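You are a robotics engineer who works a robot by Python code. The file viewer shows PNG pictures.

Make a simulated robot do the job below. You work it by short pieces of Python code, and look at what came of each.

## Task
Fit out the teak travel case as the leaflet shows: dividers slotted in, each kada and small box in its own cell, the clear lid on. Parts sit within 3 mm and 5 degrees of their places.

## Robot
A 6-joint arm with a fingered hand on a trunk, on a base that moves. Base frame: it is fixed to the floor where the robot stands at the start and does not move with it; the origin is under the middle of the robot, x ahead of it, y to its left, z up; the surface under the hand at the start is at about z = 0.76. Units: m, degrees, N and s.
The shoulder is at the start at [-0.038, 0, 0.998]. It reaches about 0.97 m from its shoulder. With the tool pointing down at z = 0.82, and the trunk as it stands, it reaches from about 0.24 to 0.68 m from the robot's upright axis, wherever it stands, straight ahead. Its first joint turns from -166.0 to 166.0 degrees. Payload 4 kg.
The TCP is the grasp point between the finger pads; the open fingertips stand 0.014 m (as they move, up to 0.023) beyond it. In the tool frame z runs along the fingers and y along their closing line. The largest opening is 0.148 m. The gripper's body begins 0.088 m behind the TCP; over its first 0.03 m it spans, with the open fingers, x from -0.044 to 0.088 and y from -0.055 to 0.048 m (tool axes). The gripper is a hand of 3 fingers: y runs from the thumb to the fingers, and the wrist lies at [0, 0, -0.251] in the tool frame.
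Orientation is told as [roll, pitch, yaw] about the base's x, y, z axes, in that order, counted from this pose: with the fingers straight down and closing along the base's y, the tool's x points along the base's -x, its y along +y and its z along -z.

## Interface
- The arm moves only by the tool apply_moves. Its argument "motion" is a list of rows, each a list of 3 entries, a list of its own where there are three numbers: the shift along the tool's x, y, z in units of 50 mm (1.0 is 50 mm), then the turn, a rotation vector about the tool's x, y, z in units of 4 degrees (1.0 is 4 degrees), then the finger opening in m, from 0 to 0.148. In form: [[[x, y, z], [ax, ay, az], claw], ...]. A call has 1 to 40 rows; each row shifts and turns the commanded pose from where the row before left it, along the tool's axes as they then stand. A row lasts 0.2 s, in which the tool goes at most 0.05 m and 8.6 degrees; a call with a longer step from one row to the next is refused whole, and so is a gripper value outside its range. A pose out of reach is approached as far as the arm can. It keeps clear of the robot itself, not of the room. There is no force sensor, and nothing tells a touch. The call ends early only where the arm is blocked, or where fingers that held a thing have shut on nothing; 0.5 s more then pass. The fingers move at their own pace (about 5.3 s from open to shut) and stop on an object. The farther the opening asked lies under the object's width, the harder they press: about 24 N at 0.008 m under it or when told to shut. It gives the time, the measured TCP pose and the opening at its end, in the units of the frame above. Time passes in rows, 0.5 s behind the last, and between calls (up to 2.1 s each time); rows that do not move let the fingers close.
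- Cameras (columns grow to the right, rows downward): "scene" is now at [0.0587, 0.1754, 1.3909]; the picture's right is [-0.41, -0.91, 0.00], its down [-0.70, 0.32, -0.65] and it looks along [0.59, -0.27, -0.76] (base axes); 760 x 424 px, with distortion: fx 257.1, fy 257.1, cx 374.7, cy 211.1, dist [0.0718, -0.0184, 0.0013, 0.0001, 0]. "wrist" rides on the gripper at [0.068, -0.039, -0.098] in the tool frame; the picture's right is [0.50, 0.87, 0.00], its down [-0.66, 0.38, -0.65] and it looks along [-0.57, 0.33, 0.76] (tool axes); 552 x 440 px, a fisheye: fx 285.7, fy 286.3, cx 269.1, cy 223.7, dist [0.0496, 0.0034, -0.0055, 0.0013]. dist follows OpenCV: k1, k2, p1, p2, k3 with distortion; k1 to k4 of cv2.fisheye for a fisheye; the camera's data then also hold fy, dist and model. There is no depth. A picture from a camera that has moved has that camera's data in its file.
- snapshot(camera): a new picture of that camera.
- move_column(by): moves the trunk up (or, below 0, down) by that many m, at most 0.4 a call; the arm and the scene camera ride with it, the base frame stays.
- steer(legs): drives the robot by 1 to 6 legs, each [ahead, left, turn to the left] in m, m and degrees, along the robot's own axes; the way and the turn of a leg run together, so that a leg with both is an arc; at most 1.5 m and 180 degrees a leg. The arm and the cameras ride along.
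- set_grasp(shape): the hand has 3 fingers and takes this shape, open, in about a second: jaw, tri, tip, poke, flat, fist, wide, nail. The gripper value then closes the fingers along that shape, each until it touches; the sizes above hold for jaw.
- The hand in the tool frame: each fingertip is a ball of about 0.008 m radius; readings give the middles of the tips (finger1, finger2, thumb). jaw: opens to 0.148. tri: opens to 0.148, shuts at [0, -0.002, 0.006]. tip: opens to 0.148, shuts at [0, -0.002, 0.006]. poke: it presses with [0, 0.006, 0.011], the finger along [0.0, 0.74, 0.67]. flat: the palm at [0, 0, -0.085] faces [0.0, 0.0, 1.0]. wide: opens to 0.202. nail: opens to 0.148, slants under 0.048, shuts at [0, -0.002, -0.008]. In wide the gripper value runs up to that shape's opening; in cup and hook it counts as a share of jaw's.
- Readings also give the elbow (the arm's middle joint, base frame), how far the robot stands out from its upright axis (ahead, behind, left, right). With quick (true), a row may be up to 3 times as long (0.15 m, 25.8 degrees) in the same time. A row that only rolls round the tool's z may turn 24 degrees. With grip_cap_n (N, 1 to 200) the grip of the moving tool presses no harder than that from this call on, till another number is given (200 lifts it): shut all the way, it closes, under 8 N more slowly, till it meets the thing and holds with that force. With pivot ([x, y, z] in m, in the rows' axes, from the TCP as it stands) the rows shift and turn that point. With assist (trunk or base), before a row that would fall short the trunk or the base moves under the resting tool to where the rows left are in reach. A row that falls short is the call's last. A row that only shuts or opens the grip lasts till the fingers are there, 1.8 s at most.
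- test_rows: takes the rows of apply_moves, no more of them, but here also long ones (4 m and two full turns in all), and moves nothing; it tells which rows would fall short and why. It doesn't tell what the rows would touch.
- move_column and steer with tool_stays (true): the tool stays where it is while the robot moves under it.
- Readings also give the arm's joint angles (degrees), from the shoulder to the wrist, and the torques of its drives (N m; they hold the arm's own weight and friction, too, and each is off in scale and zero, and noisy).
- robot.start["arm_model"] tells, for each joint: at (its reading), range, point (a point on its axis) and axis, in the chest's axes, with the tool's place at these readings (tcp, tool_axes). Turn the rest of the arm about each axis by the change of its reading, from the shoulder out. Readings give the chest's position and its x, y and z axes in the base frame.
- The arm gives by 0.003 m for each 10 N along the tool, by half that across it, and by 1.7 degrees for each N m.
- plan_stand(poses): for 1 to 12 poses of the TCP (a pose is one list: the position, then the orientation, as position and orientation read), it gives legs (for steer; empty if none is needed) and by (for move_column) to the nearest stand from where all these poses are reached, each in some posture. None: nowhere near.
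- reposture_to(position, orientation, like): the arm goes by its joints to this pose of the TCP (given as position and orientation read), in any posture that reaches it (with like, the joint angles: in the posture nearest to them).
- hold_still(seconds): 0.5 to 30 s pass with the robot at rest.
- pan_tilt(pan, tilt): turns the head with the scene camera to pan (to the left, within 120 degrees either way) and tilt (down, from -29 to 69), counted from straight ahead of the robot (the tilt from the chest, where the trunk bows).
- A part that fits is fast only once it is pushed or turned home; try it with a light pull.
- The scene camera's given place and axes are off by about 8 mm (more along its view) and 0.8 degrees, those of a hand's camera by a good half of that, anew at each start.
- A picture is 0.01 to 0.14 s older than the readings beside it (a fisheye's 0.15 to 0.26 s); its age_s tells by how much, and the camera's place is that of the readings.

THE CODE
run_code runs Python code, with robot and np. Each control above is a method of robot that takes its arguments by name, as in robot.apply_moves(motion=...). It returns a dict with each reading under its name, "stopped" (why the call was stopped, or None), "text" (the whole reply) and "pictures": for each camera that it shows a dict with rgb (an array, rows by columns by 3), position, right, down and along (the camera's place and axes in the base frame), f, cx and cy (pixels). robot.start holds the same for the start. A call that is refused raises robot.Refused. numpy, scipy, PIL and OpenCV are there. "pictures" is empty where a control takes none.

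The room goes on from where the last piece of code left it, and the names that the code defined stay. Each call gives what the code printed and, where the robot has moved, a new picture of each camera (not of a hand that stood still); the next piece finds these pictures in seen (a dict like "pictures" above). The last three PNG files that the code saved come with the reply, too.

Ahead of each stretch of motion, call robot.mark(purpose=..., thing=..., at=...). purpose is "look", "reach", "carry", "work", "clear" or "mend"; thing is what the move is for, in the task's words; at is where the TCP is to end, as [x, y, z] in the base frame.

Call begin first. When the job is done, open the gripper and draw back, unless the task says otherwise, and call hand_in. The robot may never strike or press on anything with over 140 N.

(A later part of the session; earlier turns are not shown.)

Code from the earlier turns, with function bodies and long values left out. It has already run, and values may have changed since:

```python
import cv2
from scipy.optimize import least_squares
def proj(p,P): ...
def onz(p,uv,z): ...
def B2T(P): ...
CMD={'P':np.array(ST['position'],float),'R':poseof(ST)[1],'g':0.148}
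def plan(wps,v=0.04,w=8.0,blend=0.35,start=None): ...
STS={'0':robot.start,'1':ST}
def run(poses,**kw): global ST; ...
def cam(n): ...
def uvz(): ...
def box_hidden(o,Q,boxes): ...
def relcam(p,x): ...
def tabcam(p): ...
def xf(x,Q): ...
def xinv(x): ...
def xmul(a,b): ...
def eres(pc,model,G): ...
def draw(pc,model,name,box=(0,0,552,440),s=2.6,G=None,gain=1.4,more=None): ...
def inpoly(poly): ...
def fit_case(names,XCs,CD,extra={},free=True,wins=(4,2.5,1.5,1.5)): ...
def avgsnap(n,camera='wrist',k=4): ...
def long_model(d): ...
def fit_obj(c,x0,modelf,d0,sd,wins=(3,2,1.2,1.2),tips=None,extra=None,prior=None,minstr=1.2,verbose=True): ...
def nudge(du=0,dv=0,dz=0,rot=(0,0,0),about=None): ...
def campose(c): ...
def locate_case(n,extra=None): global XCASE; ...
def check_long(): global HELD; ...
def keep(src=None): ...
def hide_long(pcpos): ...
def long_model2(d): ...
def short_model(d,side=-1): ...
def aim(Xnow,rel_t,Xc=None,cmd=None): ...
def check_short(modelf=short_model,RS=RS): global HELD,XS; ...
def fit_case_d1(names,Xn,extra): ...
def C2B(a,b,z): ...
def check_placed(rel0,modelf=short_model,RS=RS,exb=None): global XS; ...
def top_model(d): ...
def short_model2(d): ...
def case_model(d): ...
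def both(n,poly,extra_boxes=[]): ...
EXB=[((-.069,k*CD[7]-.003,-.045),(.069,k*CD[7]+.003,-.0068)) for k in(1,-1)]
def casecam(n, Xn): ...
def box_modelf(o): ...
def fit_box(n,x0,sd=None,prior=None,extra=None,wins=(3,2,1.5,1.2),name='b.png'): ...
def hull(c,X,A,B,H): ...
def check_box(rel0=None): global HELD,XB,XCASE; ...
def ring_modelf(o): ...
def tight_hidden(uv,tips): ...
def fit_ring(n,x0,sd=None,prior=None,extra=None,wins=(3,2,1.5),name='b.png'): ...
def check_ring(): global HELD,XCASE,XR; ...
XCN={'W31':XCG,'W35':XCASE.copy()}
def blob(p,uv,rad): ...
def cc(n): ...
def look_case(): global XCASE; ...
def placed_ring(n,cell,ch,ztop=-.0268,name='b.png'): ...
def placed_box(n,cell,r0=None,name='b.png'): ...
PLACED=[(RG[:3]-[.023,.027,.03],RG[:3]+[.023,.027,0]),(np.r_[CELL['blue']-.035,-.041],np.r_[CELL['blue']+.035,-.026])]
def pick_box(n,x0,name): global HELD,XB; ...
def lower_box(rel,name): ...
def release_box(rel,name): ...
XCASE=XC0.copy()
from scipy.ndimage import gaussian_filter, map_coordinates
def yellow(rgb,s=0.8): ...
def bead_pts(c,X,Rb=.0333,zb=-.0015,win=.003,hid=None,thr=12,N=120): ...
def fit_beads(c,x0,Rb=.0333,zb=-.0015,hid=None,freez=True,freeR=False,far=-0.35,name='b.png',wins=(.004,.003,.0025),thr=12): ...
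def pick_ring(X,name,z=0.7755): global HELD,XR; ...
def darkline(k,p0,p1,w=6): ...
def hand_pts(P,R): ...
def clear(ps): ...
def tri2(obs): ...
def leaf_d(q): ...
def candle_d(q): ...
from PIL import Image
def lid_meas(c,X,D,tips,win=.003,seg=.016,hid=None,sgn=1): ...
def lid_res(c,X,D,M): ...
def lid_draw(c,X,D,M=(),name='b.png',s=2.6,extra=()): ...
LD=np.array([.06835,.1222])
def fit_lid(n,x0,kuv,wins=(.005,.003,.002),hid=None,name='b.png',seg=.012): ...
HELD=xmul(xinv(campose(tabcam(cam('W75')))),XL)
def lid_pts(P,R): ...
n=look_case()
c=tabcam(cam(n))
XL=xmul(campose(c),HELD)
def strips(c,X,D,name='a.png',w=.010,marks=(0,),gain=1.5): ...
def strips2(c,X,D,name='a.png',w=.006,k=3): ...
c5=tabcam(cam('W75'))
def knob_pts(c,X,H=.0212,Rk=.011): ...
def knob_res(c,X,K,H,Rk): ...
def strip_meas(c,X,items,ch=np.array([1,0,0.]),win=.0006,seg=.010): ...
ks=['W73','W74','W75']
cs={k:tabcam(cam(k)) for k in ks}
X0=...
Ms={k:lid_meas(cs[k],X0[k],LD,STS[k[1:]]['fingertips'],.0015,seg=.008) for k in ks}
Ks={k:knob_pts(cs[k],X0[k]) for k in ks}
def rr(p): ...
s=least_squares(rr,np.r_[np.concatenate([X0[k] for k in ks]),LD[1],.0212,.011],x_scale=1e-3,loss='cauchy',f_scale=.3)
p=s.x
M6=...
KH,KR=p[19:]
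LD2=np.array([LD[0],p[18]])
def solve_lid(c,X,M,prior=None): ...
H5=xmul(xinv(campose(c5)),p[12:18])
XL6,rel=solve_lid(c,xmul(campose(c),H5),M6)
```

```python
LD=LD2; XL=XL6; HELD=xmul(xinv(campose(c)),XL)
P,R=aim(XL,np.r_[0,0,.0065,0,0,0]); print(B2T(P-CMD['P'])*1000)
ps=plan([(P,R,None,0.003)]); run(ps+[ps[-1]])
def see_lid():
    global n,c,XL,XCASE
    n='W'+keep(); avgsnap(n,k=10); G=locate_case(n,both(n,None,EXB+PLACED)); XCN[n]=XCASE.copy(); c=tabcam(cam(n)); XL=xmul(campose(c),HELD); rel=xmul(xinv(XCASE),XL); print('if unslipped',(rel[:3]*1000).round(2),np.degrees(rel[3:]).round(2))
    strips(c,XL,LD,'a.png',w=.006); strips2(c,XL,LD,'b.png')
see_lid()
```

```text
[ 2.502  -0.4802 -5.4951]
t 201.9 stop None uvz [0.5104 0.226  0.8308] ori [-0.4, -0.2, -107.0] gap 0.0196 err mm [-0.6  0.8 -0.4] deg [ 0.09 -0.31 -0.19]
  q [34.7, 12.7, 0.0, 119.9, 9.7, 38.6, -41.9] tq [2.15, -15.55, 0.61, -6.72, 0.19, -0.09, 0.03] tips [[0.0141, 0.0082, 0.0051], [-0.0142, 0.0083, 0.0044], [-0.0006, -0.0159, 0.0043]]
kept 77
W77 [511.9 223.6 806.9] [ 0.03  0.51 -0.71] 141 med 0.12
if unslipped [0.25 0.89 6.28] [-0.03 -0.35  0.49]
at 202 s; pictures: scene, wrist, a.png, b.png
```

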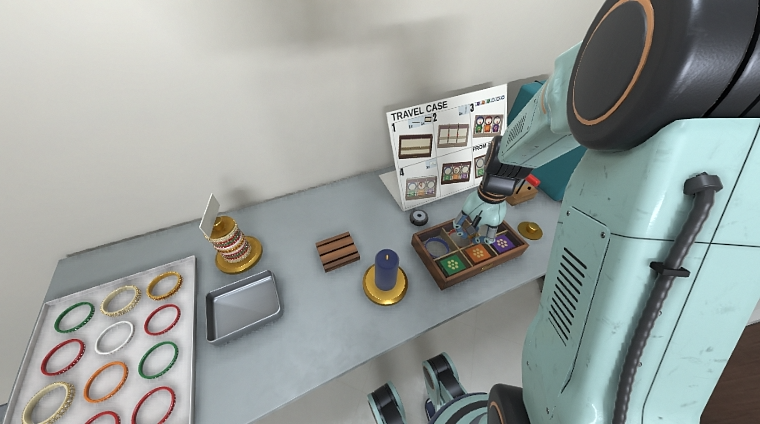

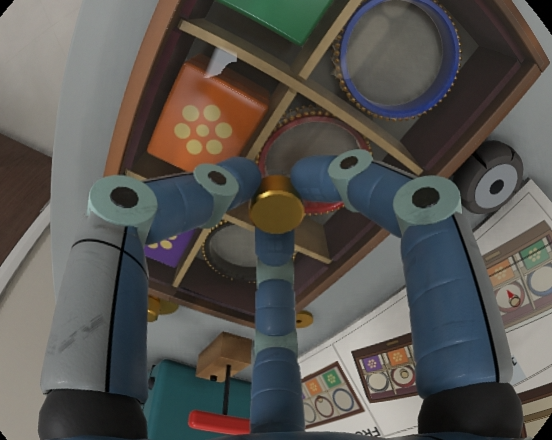

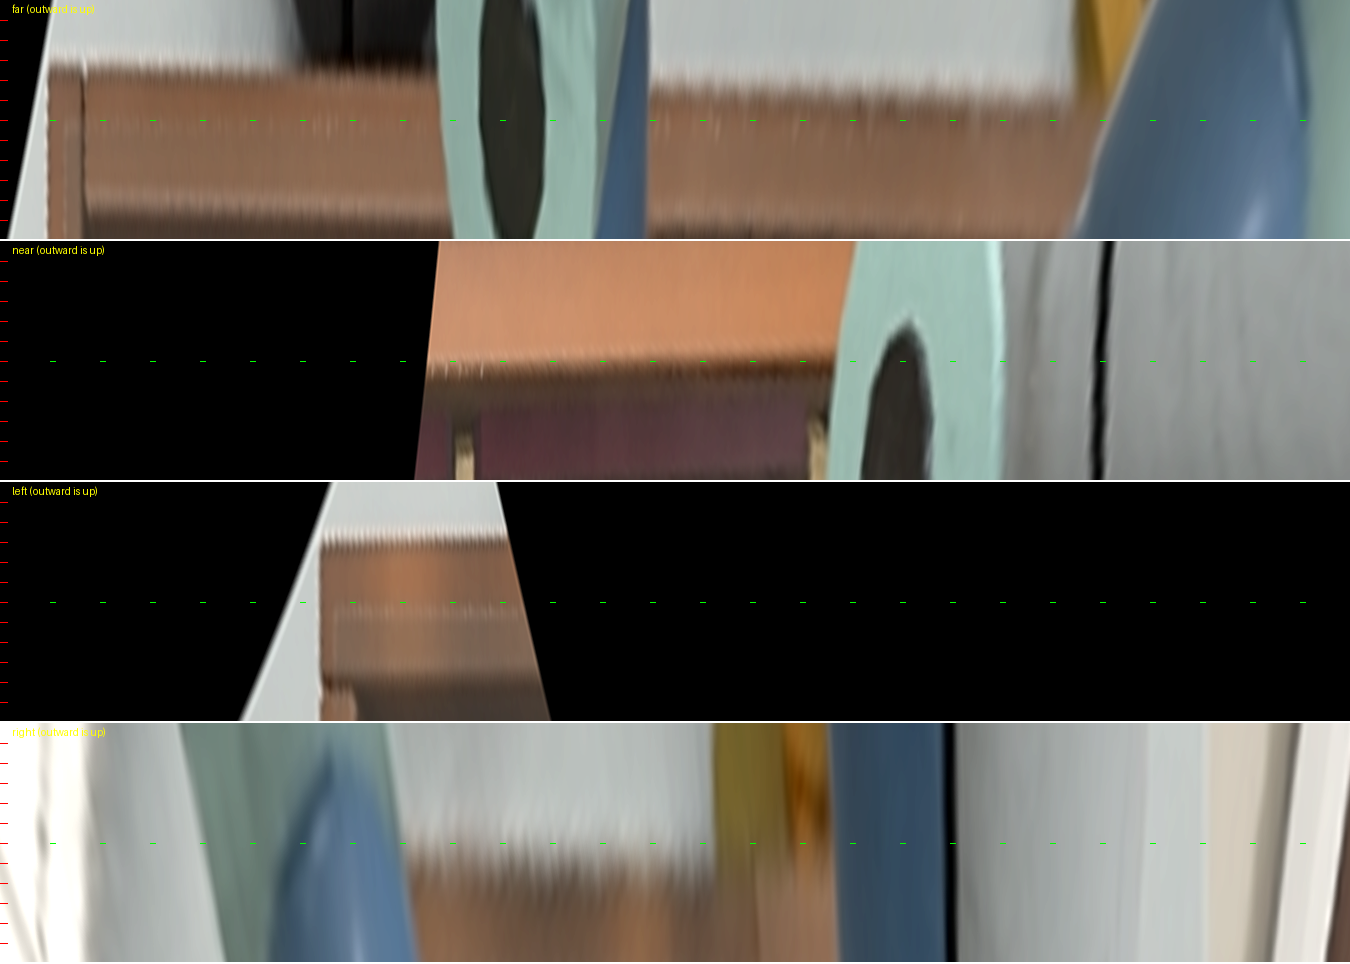

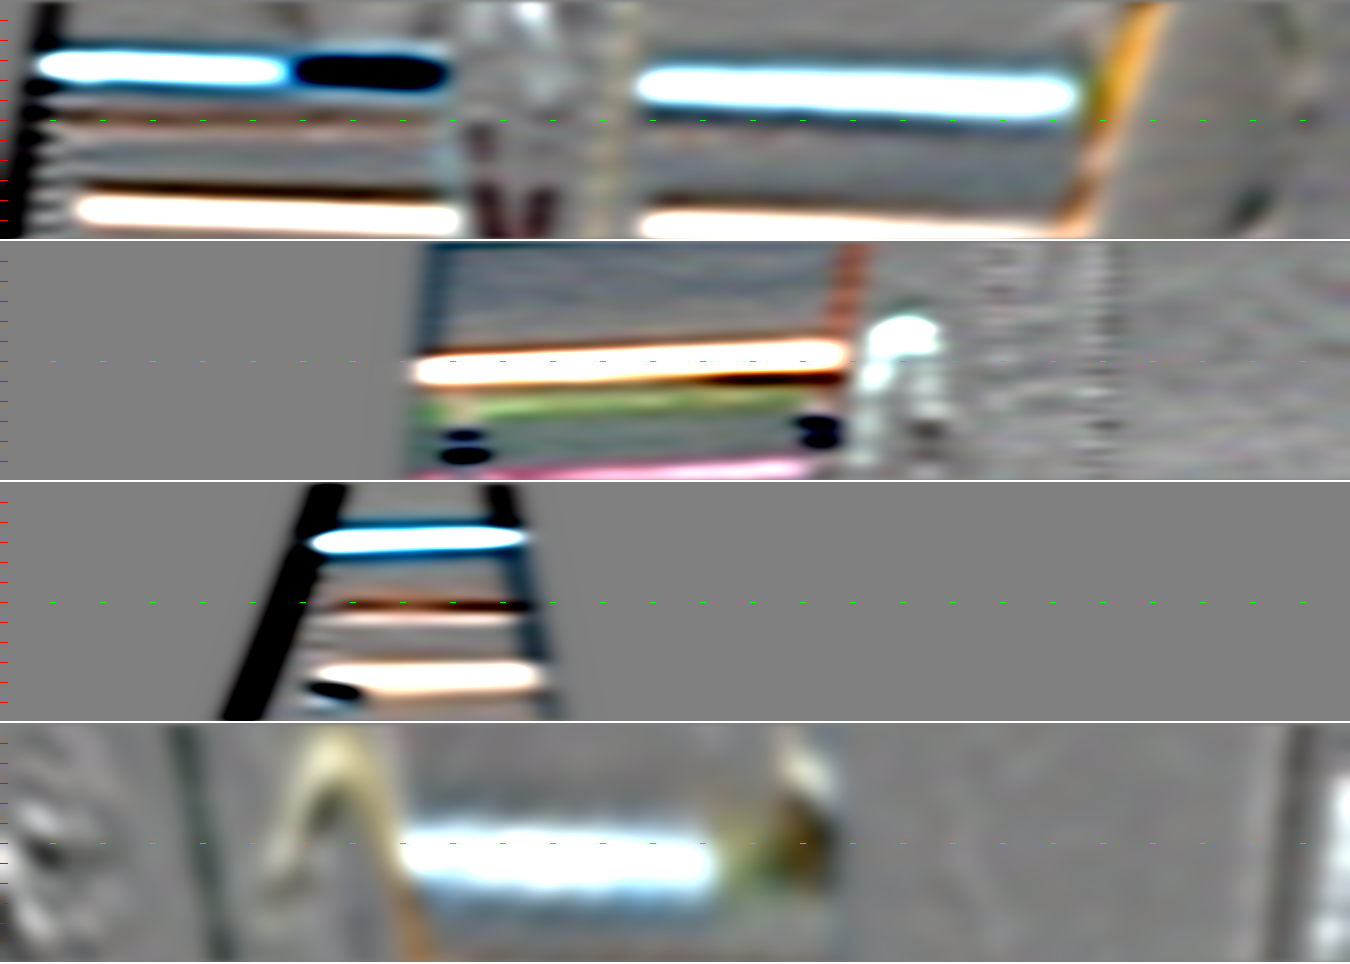

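```python
P,R=aim(XL,np.r_[0,0,.0056,0,0,0]); print(B2T(P-CMD['P'])*1000)
run([(P,R,CMD['g'])]*2); see_lid()
```

```text
[-0.1537 -0.8823 -0.6716]
t 202.8 stop None uvz [0.5091 0.2251 0.8303] ori [-1.0, -0.4, -107.4] gap 0.0196 err mm [-1.7  0.8 -0.2] deg [-0.06 -0.   -0.1 ]
  q [34.7, 13.0, 0.0, 119.6, 8.8, 39.0, -40.8] tq [2.4, -15.38, 0.79, -6.78, 0.2, -0.11, -0.05] tips [[0.0141, 0.0082, 0.0051], [-0.0142, 0.0083, 0.0044], [-0.0006, -0.0159, 0.0043]]
kept 78
W78 [511.1 223.3 807.6] [ 0.02  0.38 -0.16] 141 med 0.1
if unslipped [-0.4  -0.56  4.88] [-0.2   0.34 -0.46]
at 203 s; pictures: scene, wrist, a.png, b.png
```

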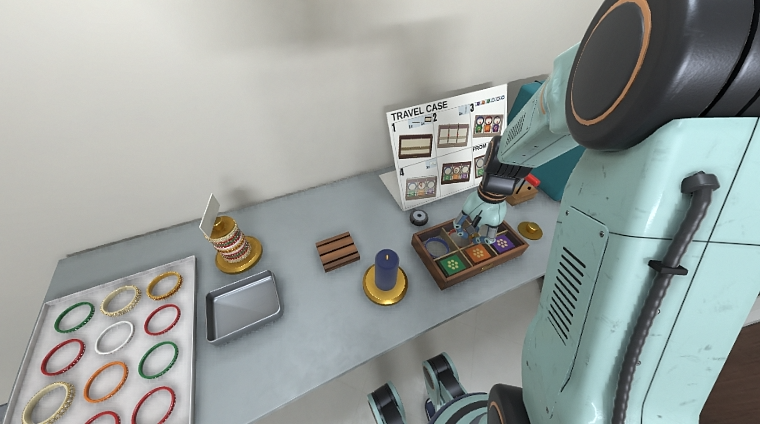

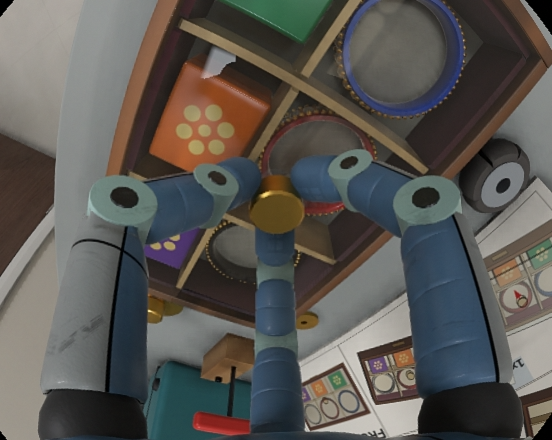

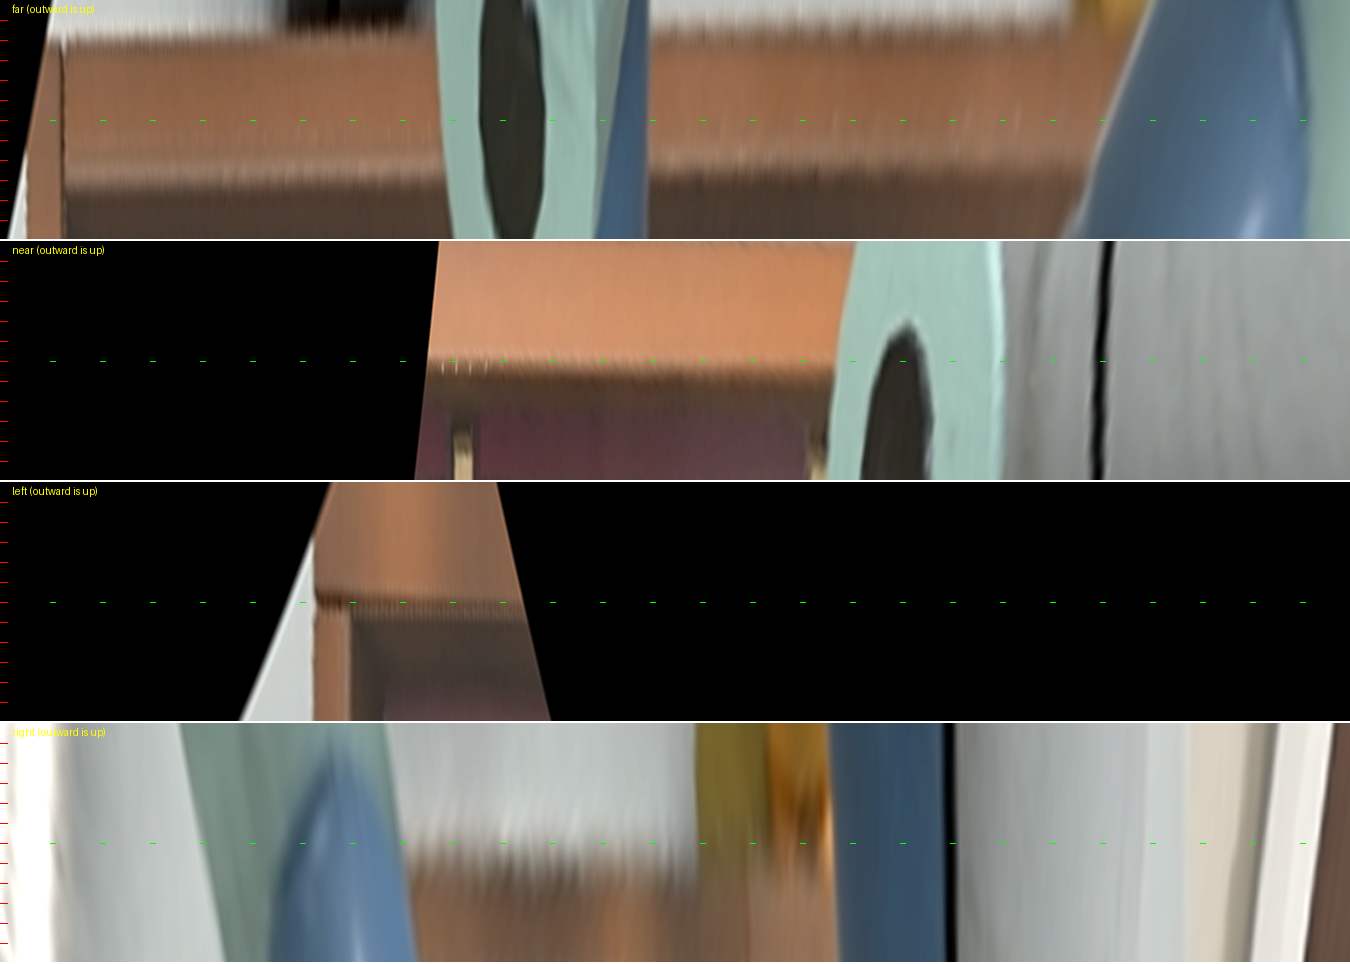

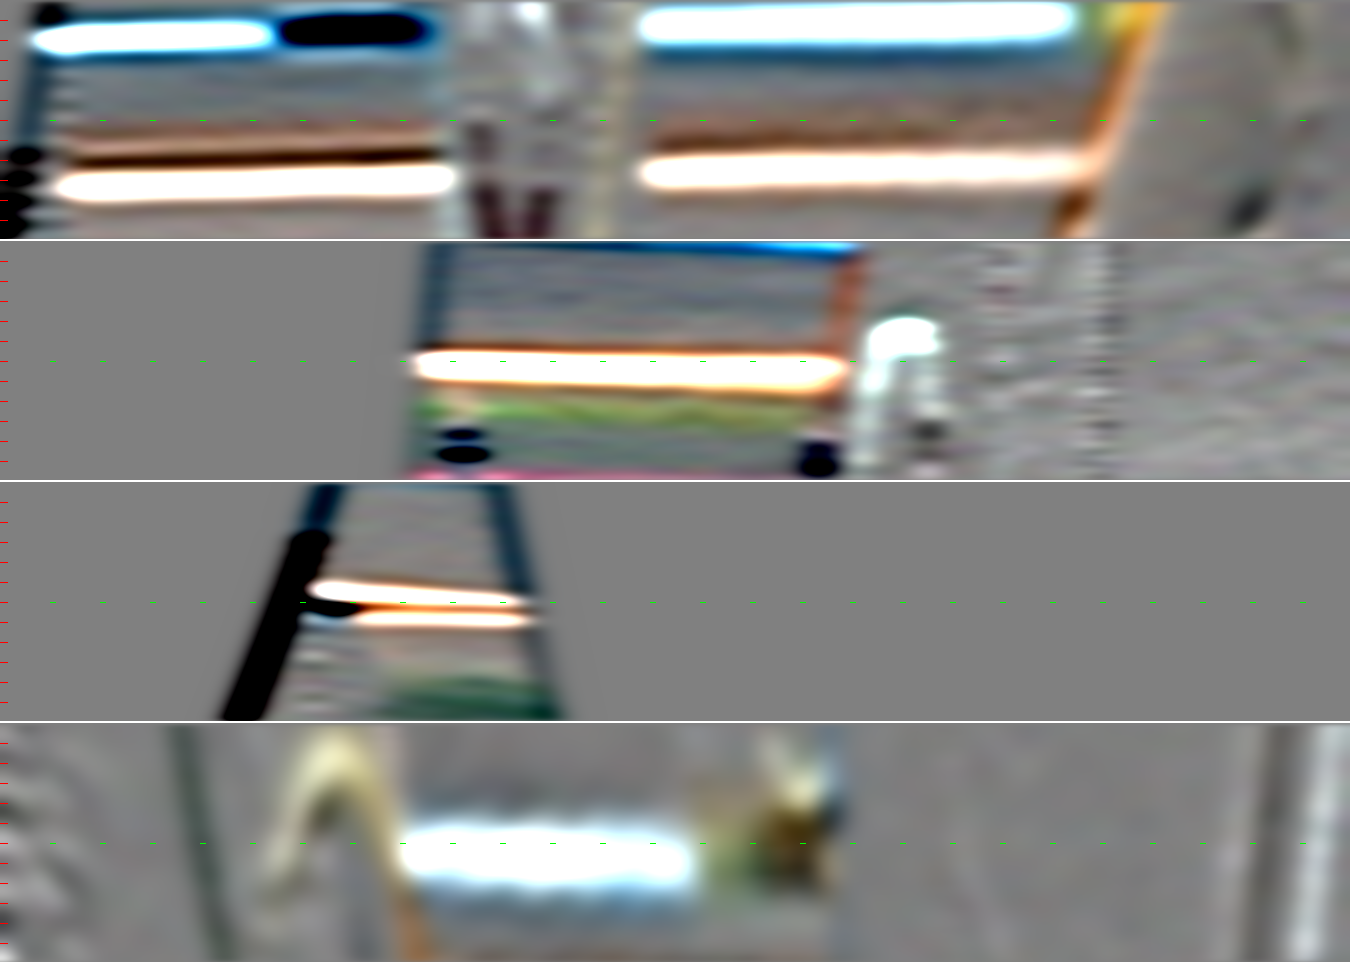

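```python
def prof(c,X,e,t0,t1,w=.005):
    ax,sg=dict(far=(0,1),near=(0,-1),left=(1,1),right=(1,-1))[e]; os_=np.linspace(-w,w,201); ts=np.linspace(t0,t1,60)/1000; Q=np.zeros((201,60,3)); Q[...,ax]=sg*(LD[ax]+os_)[:,None]; Q[...,1-ax]=ts[None]
    uv=proj(c,xf(X,Q.reshape(-1,3))); return np.stack([map_coordinates(c['rgb'][...,k].astype(float),[uv[:,1],uv[:,0]],order=3).reshape(201,60).mean(1) for k in range(3)],1)
def profplot(pairs,name='c.png',w=.005):
    from PIL import ImageDraw
    segs=[('far',115,90),('far',80,55),('far',0,-30),('far',-40,-70),('near',42,20),('near',-5,-28),('left',60,40),('right',45,0)]
    I=Image.new('RGB',(1400,1000),'white'); d=ImageDraw.Draw(I)
    for i,sg in enumerate(segs):
        x0=(i%2)*700; y0=(i//2)*250; d.text((x0+5,y0+2),str(sg),fill='black')
        for m in range(11): d.line((x0+20+m*66,y0+12,x0+20+m*66,y0+245),fill='black' if m==5 else (220,220,220))
        for j,(c,X) in enumerate(pairs):
            p=prof(c,X,*sg,w)
            for k,col in enumerate((((255,170,170),(170,220,170),(170,170,255)),('red','green','blue'))[j==len(pairs)-1]): d.line([(x0+20+q*3.3,y0+265-p[q,k]*1.7) for q in range(201)],fill=col,width=1)
    I.save(name)
c7=tabcam(cam('W77')); profplot([(c7,xmul(campose(c7),HELD)),(c,XL)])
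for cx in(c7,c): 
    Xx=xmul(campose(cx),HELD); print(knob_res(cx,Xx,knob_pts(cx,Xx,KH,KR),KH,KR).round(2))
```

```text
[ 0.3  0.3 -0.  -0.2 -0.3 -0.1 -0.1 -0.  -0.  -0.1 -0.  -0.1 -0.   0.1 -0.1 -0.2 -0.1 -0.4 -0.2 -0.   0.1 -0.   0.2  0.4]
[ 0.1  0.2 -0.1 -0.4 -0.5 -0.2 -0.  -0.  -0.  -0.1 -0.  -0.  -0.   0.1 -0.1 -0.1 -0.1 -0.4 -0.2 -0.   0.1  0.2  0.2  0.2]
at 203 s; pictures: c.png
```

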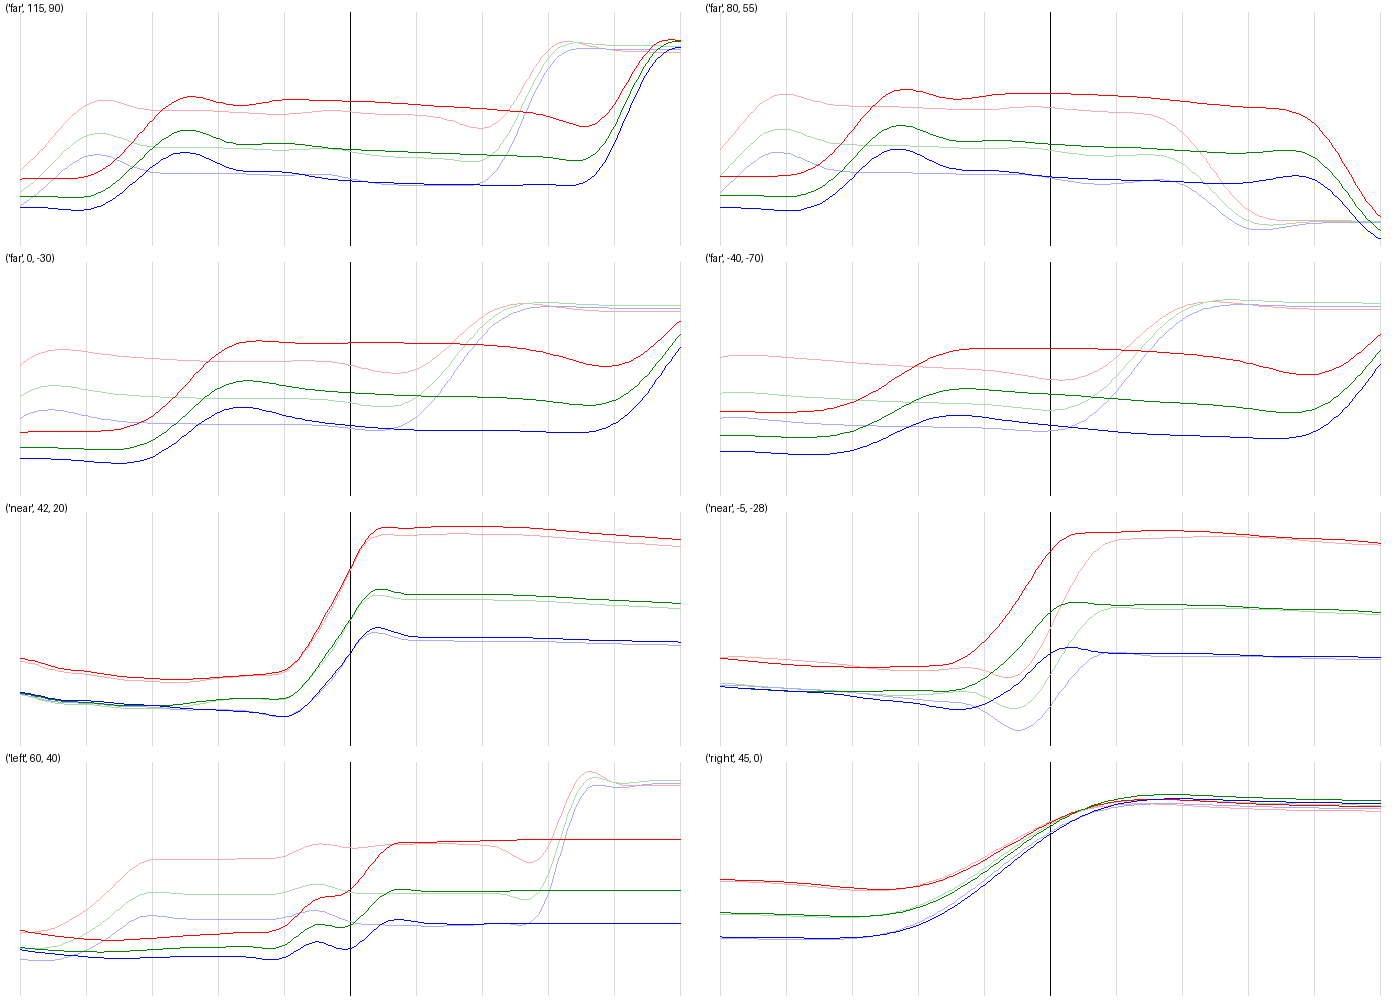

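```python
g=CMD['g']; rot=(0.25,-0.2,0.15)
run([(*nudge(.25,.3,-.8,rot),g),(*nudge(.25,.3,-2.4,rot),g),(*nudge(.25,.3,-4.0,rot),g),(*nudge(.25,.3,-4.0,rot),g)]); see_lid(); profplot([(c7,xmul(campose(c7),HELD)),(c,XL)])
```

```text
t 203.6 stop None uvz [0.509  0.2248 0.8257] ori [-0.8, 0.1, -107.3] gap 0.0196 err mm [-2.1  0.2 -0.8] deg [ 0.18 -0.08 -0.15]
  q [34.8, 13.6, 0.0, 119.5, 9.8, 38.7, -41.8] tq [1.79, -15.93, 0.58, -6.6, 0.15, -0.18, 0.06] tips [[0.0141, 0.0082, 0.0051], [-0.0142, 0.0083, 0.0044], [-0.0006, -0.0159, 0.0043]]
kept 79
W79 [509.9 223.6 805.4] [-0.03  0.5  -0.2 ] 141 med 0.1
if unslipped [ 0.78 -0.07  2.46] [ 0.36  0.07 -0.36]
at 204 s; pictures: scene, wrist, a.png, b.png, c.png
```

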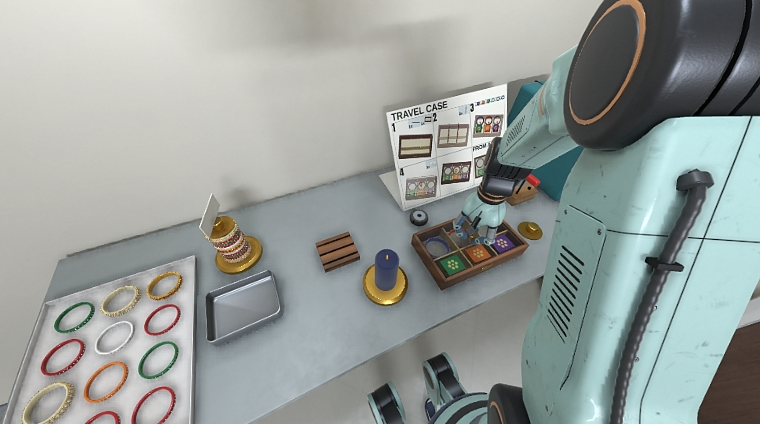

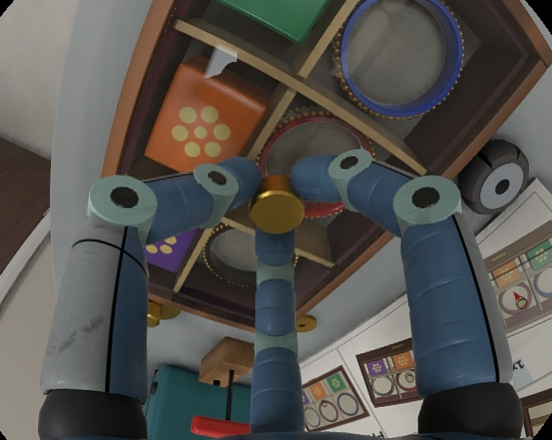

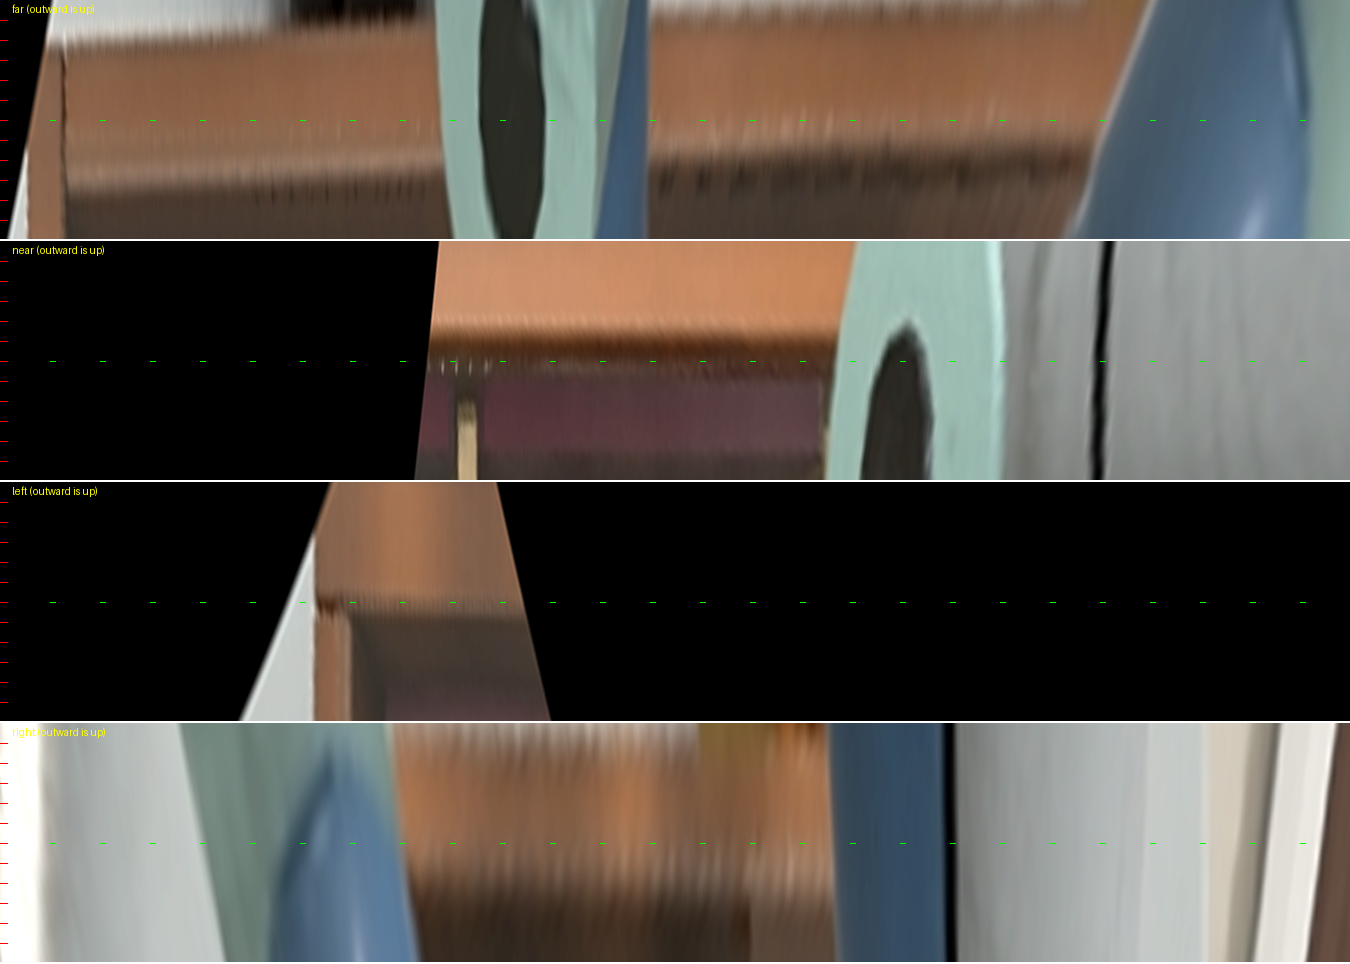

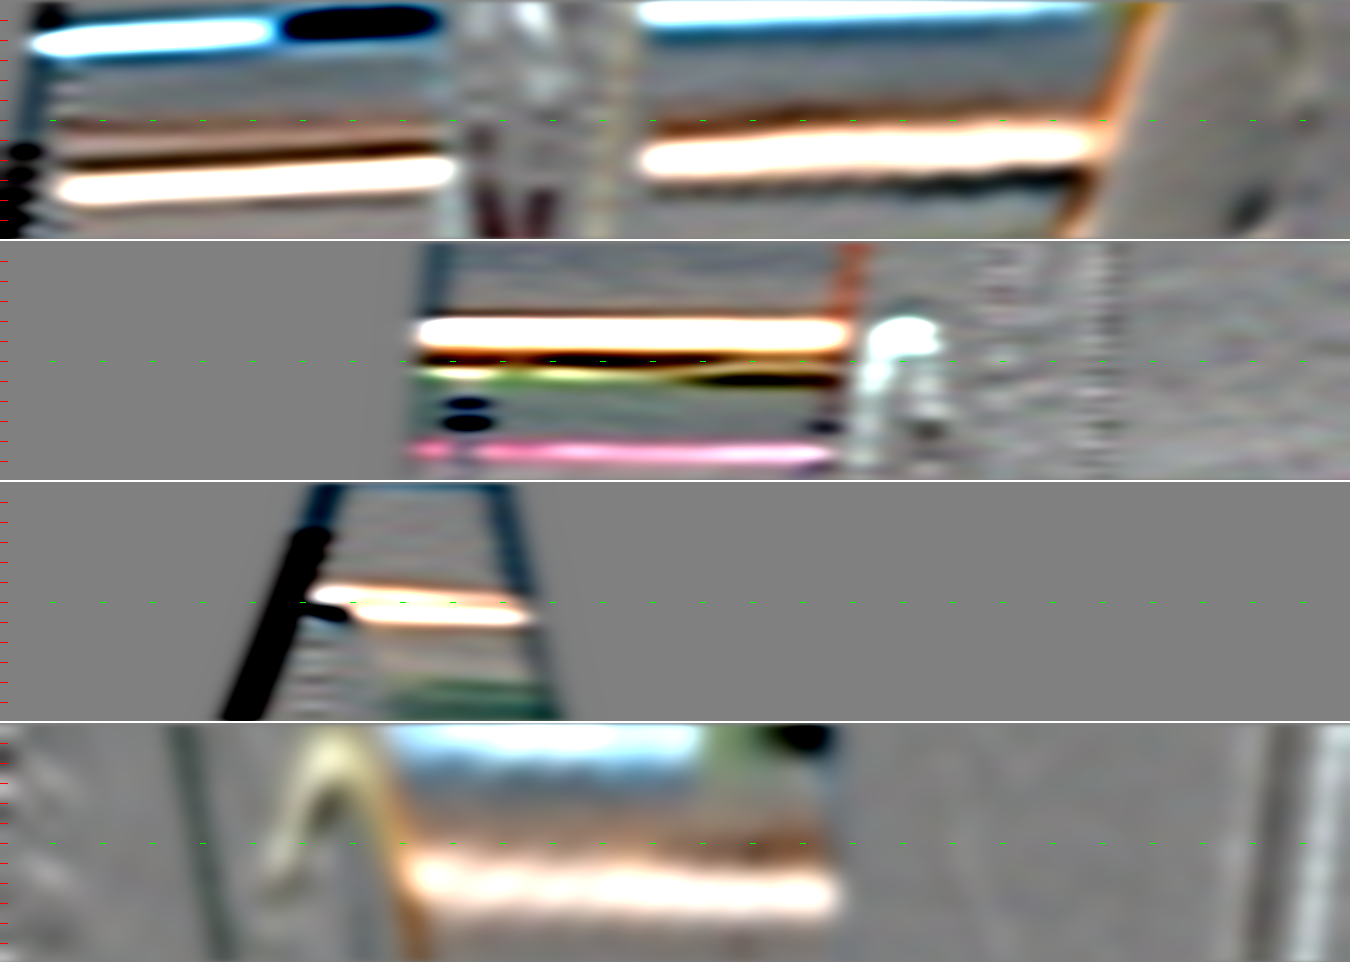

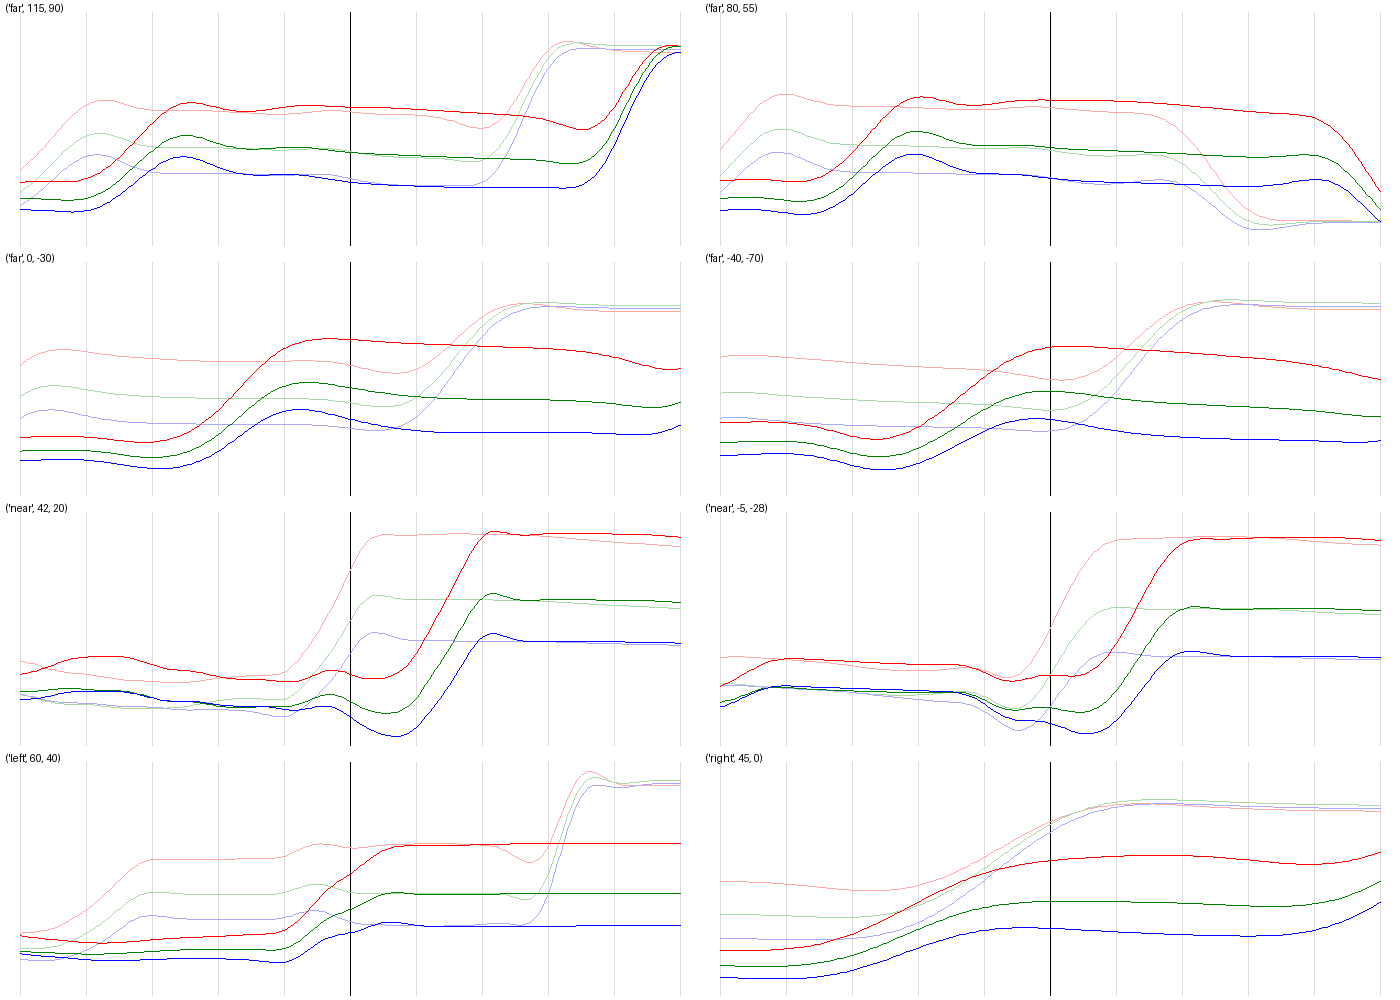

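```python
rot=(-0.15,0,0.15)
run([(*nudge(-.5,0,-.8,rot),g),(*nudge(-.5,0,-2.2,rot),g),(*nudge(-.5,0,-3.6,rot),g),(*nudge(-.5,0,-3.6,rot),g)]); see_lid(); profplot([(c7,xmul(campose(c7),HELD)),(c,XL)])
```

```text
t 204.5 stop None uvz [0.5089 0.2251 0.823 ] ori [-0.8, 0.1, -107.3] gap 0.0196 err mm [-1.7  0.5  0.1] deg [ 0.32 -0.12 -0.3 ]
  q [34.9, 13.9, 0.0, 119.8, 9.9, 38.1, -41.9] tq [2.19, -15.58, 0.55, -6.4, 0.12, -0.19, 0.05] tips [[0.0141, 0.0082, 0.0051], [-0.0142, 0.0083, 0.0044], [-0.0006, -0.0159, 0.0043]]
kept 80
W80 [510.8 224.3 806.1] [-0.14  0.42 -0.22] 139 med 0.12
if unslipped [-0.7  -0.77 -1.13] [ 0.42  0.19 -0.37]
at 205 s; pictures: scene, wrist, a.png, b.png, c.png
```

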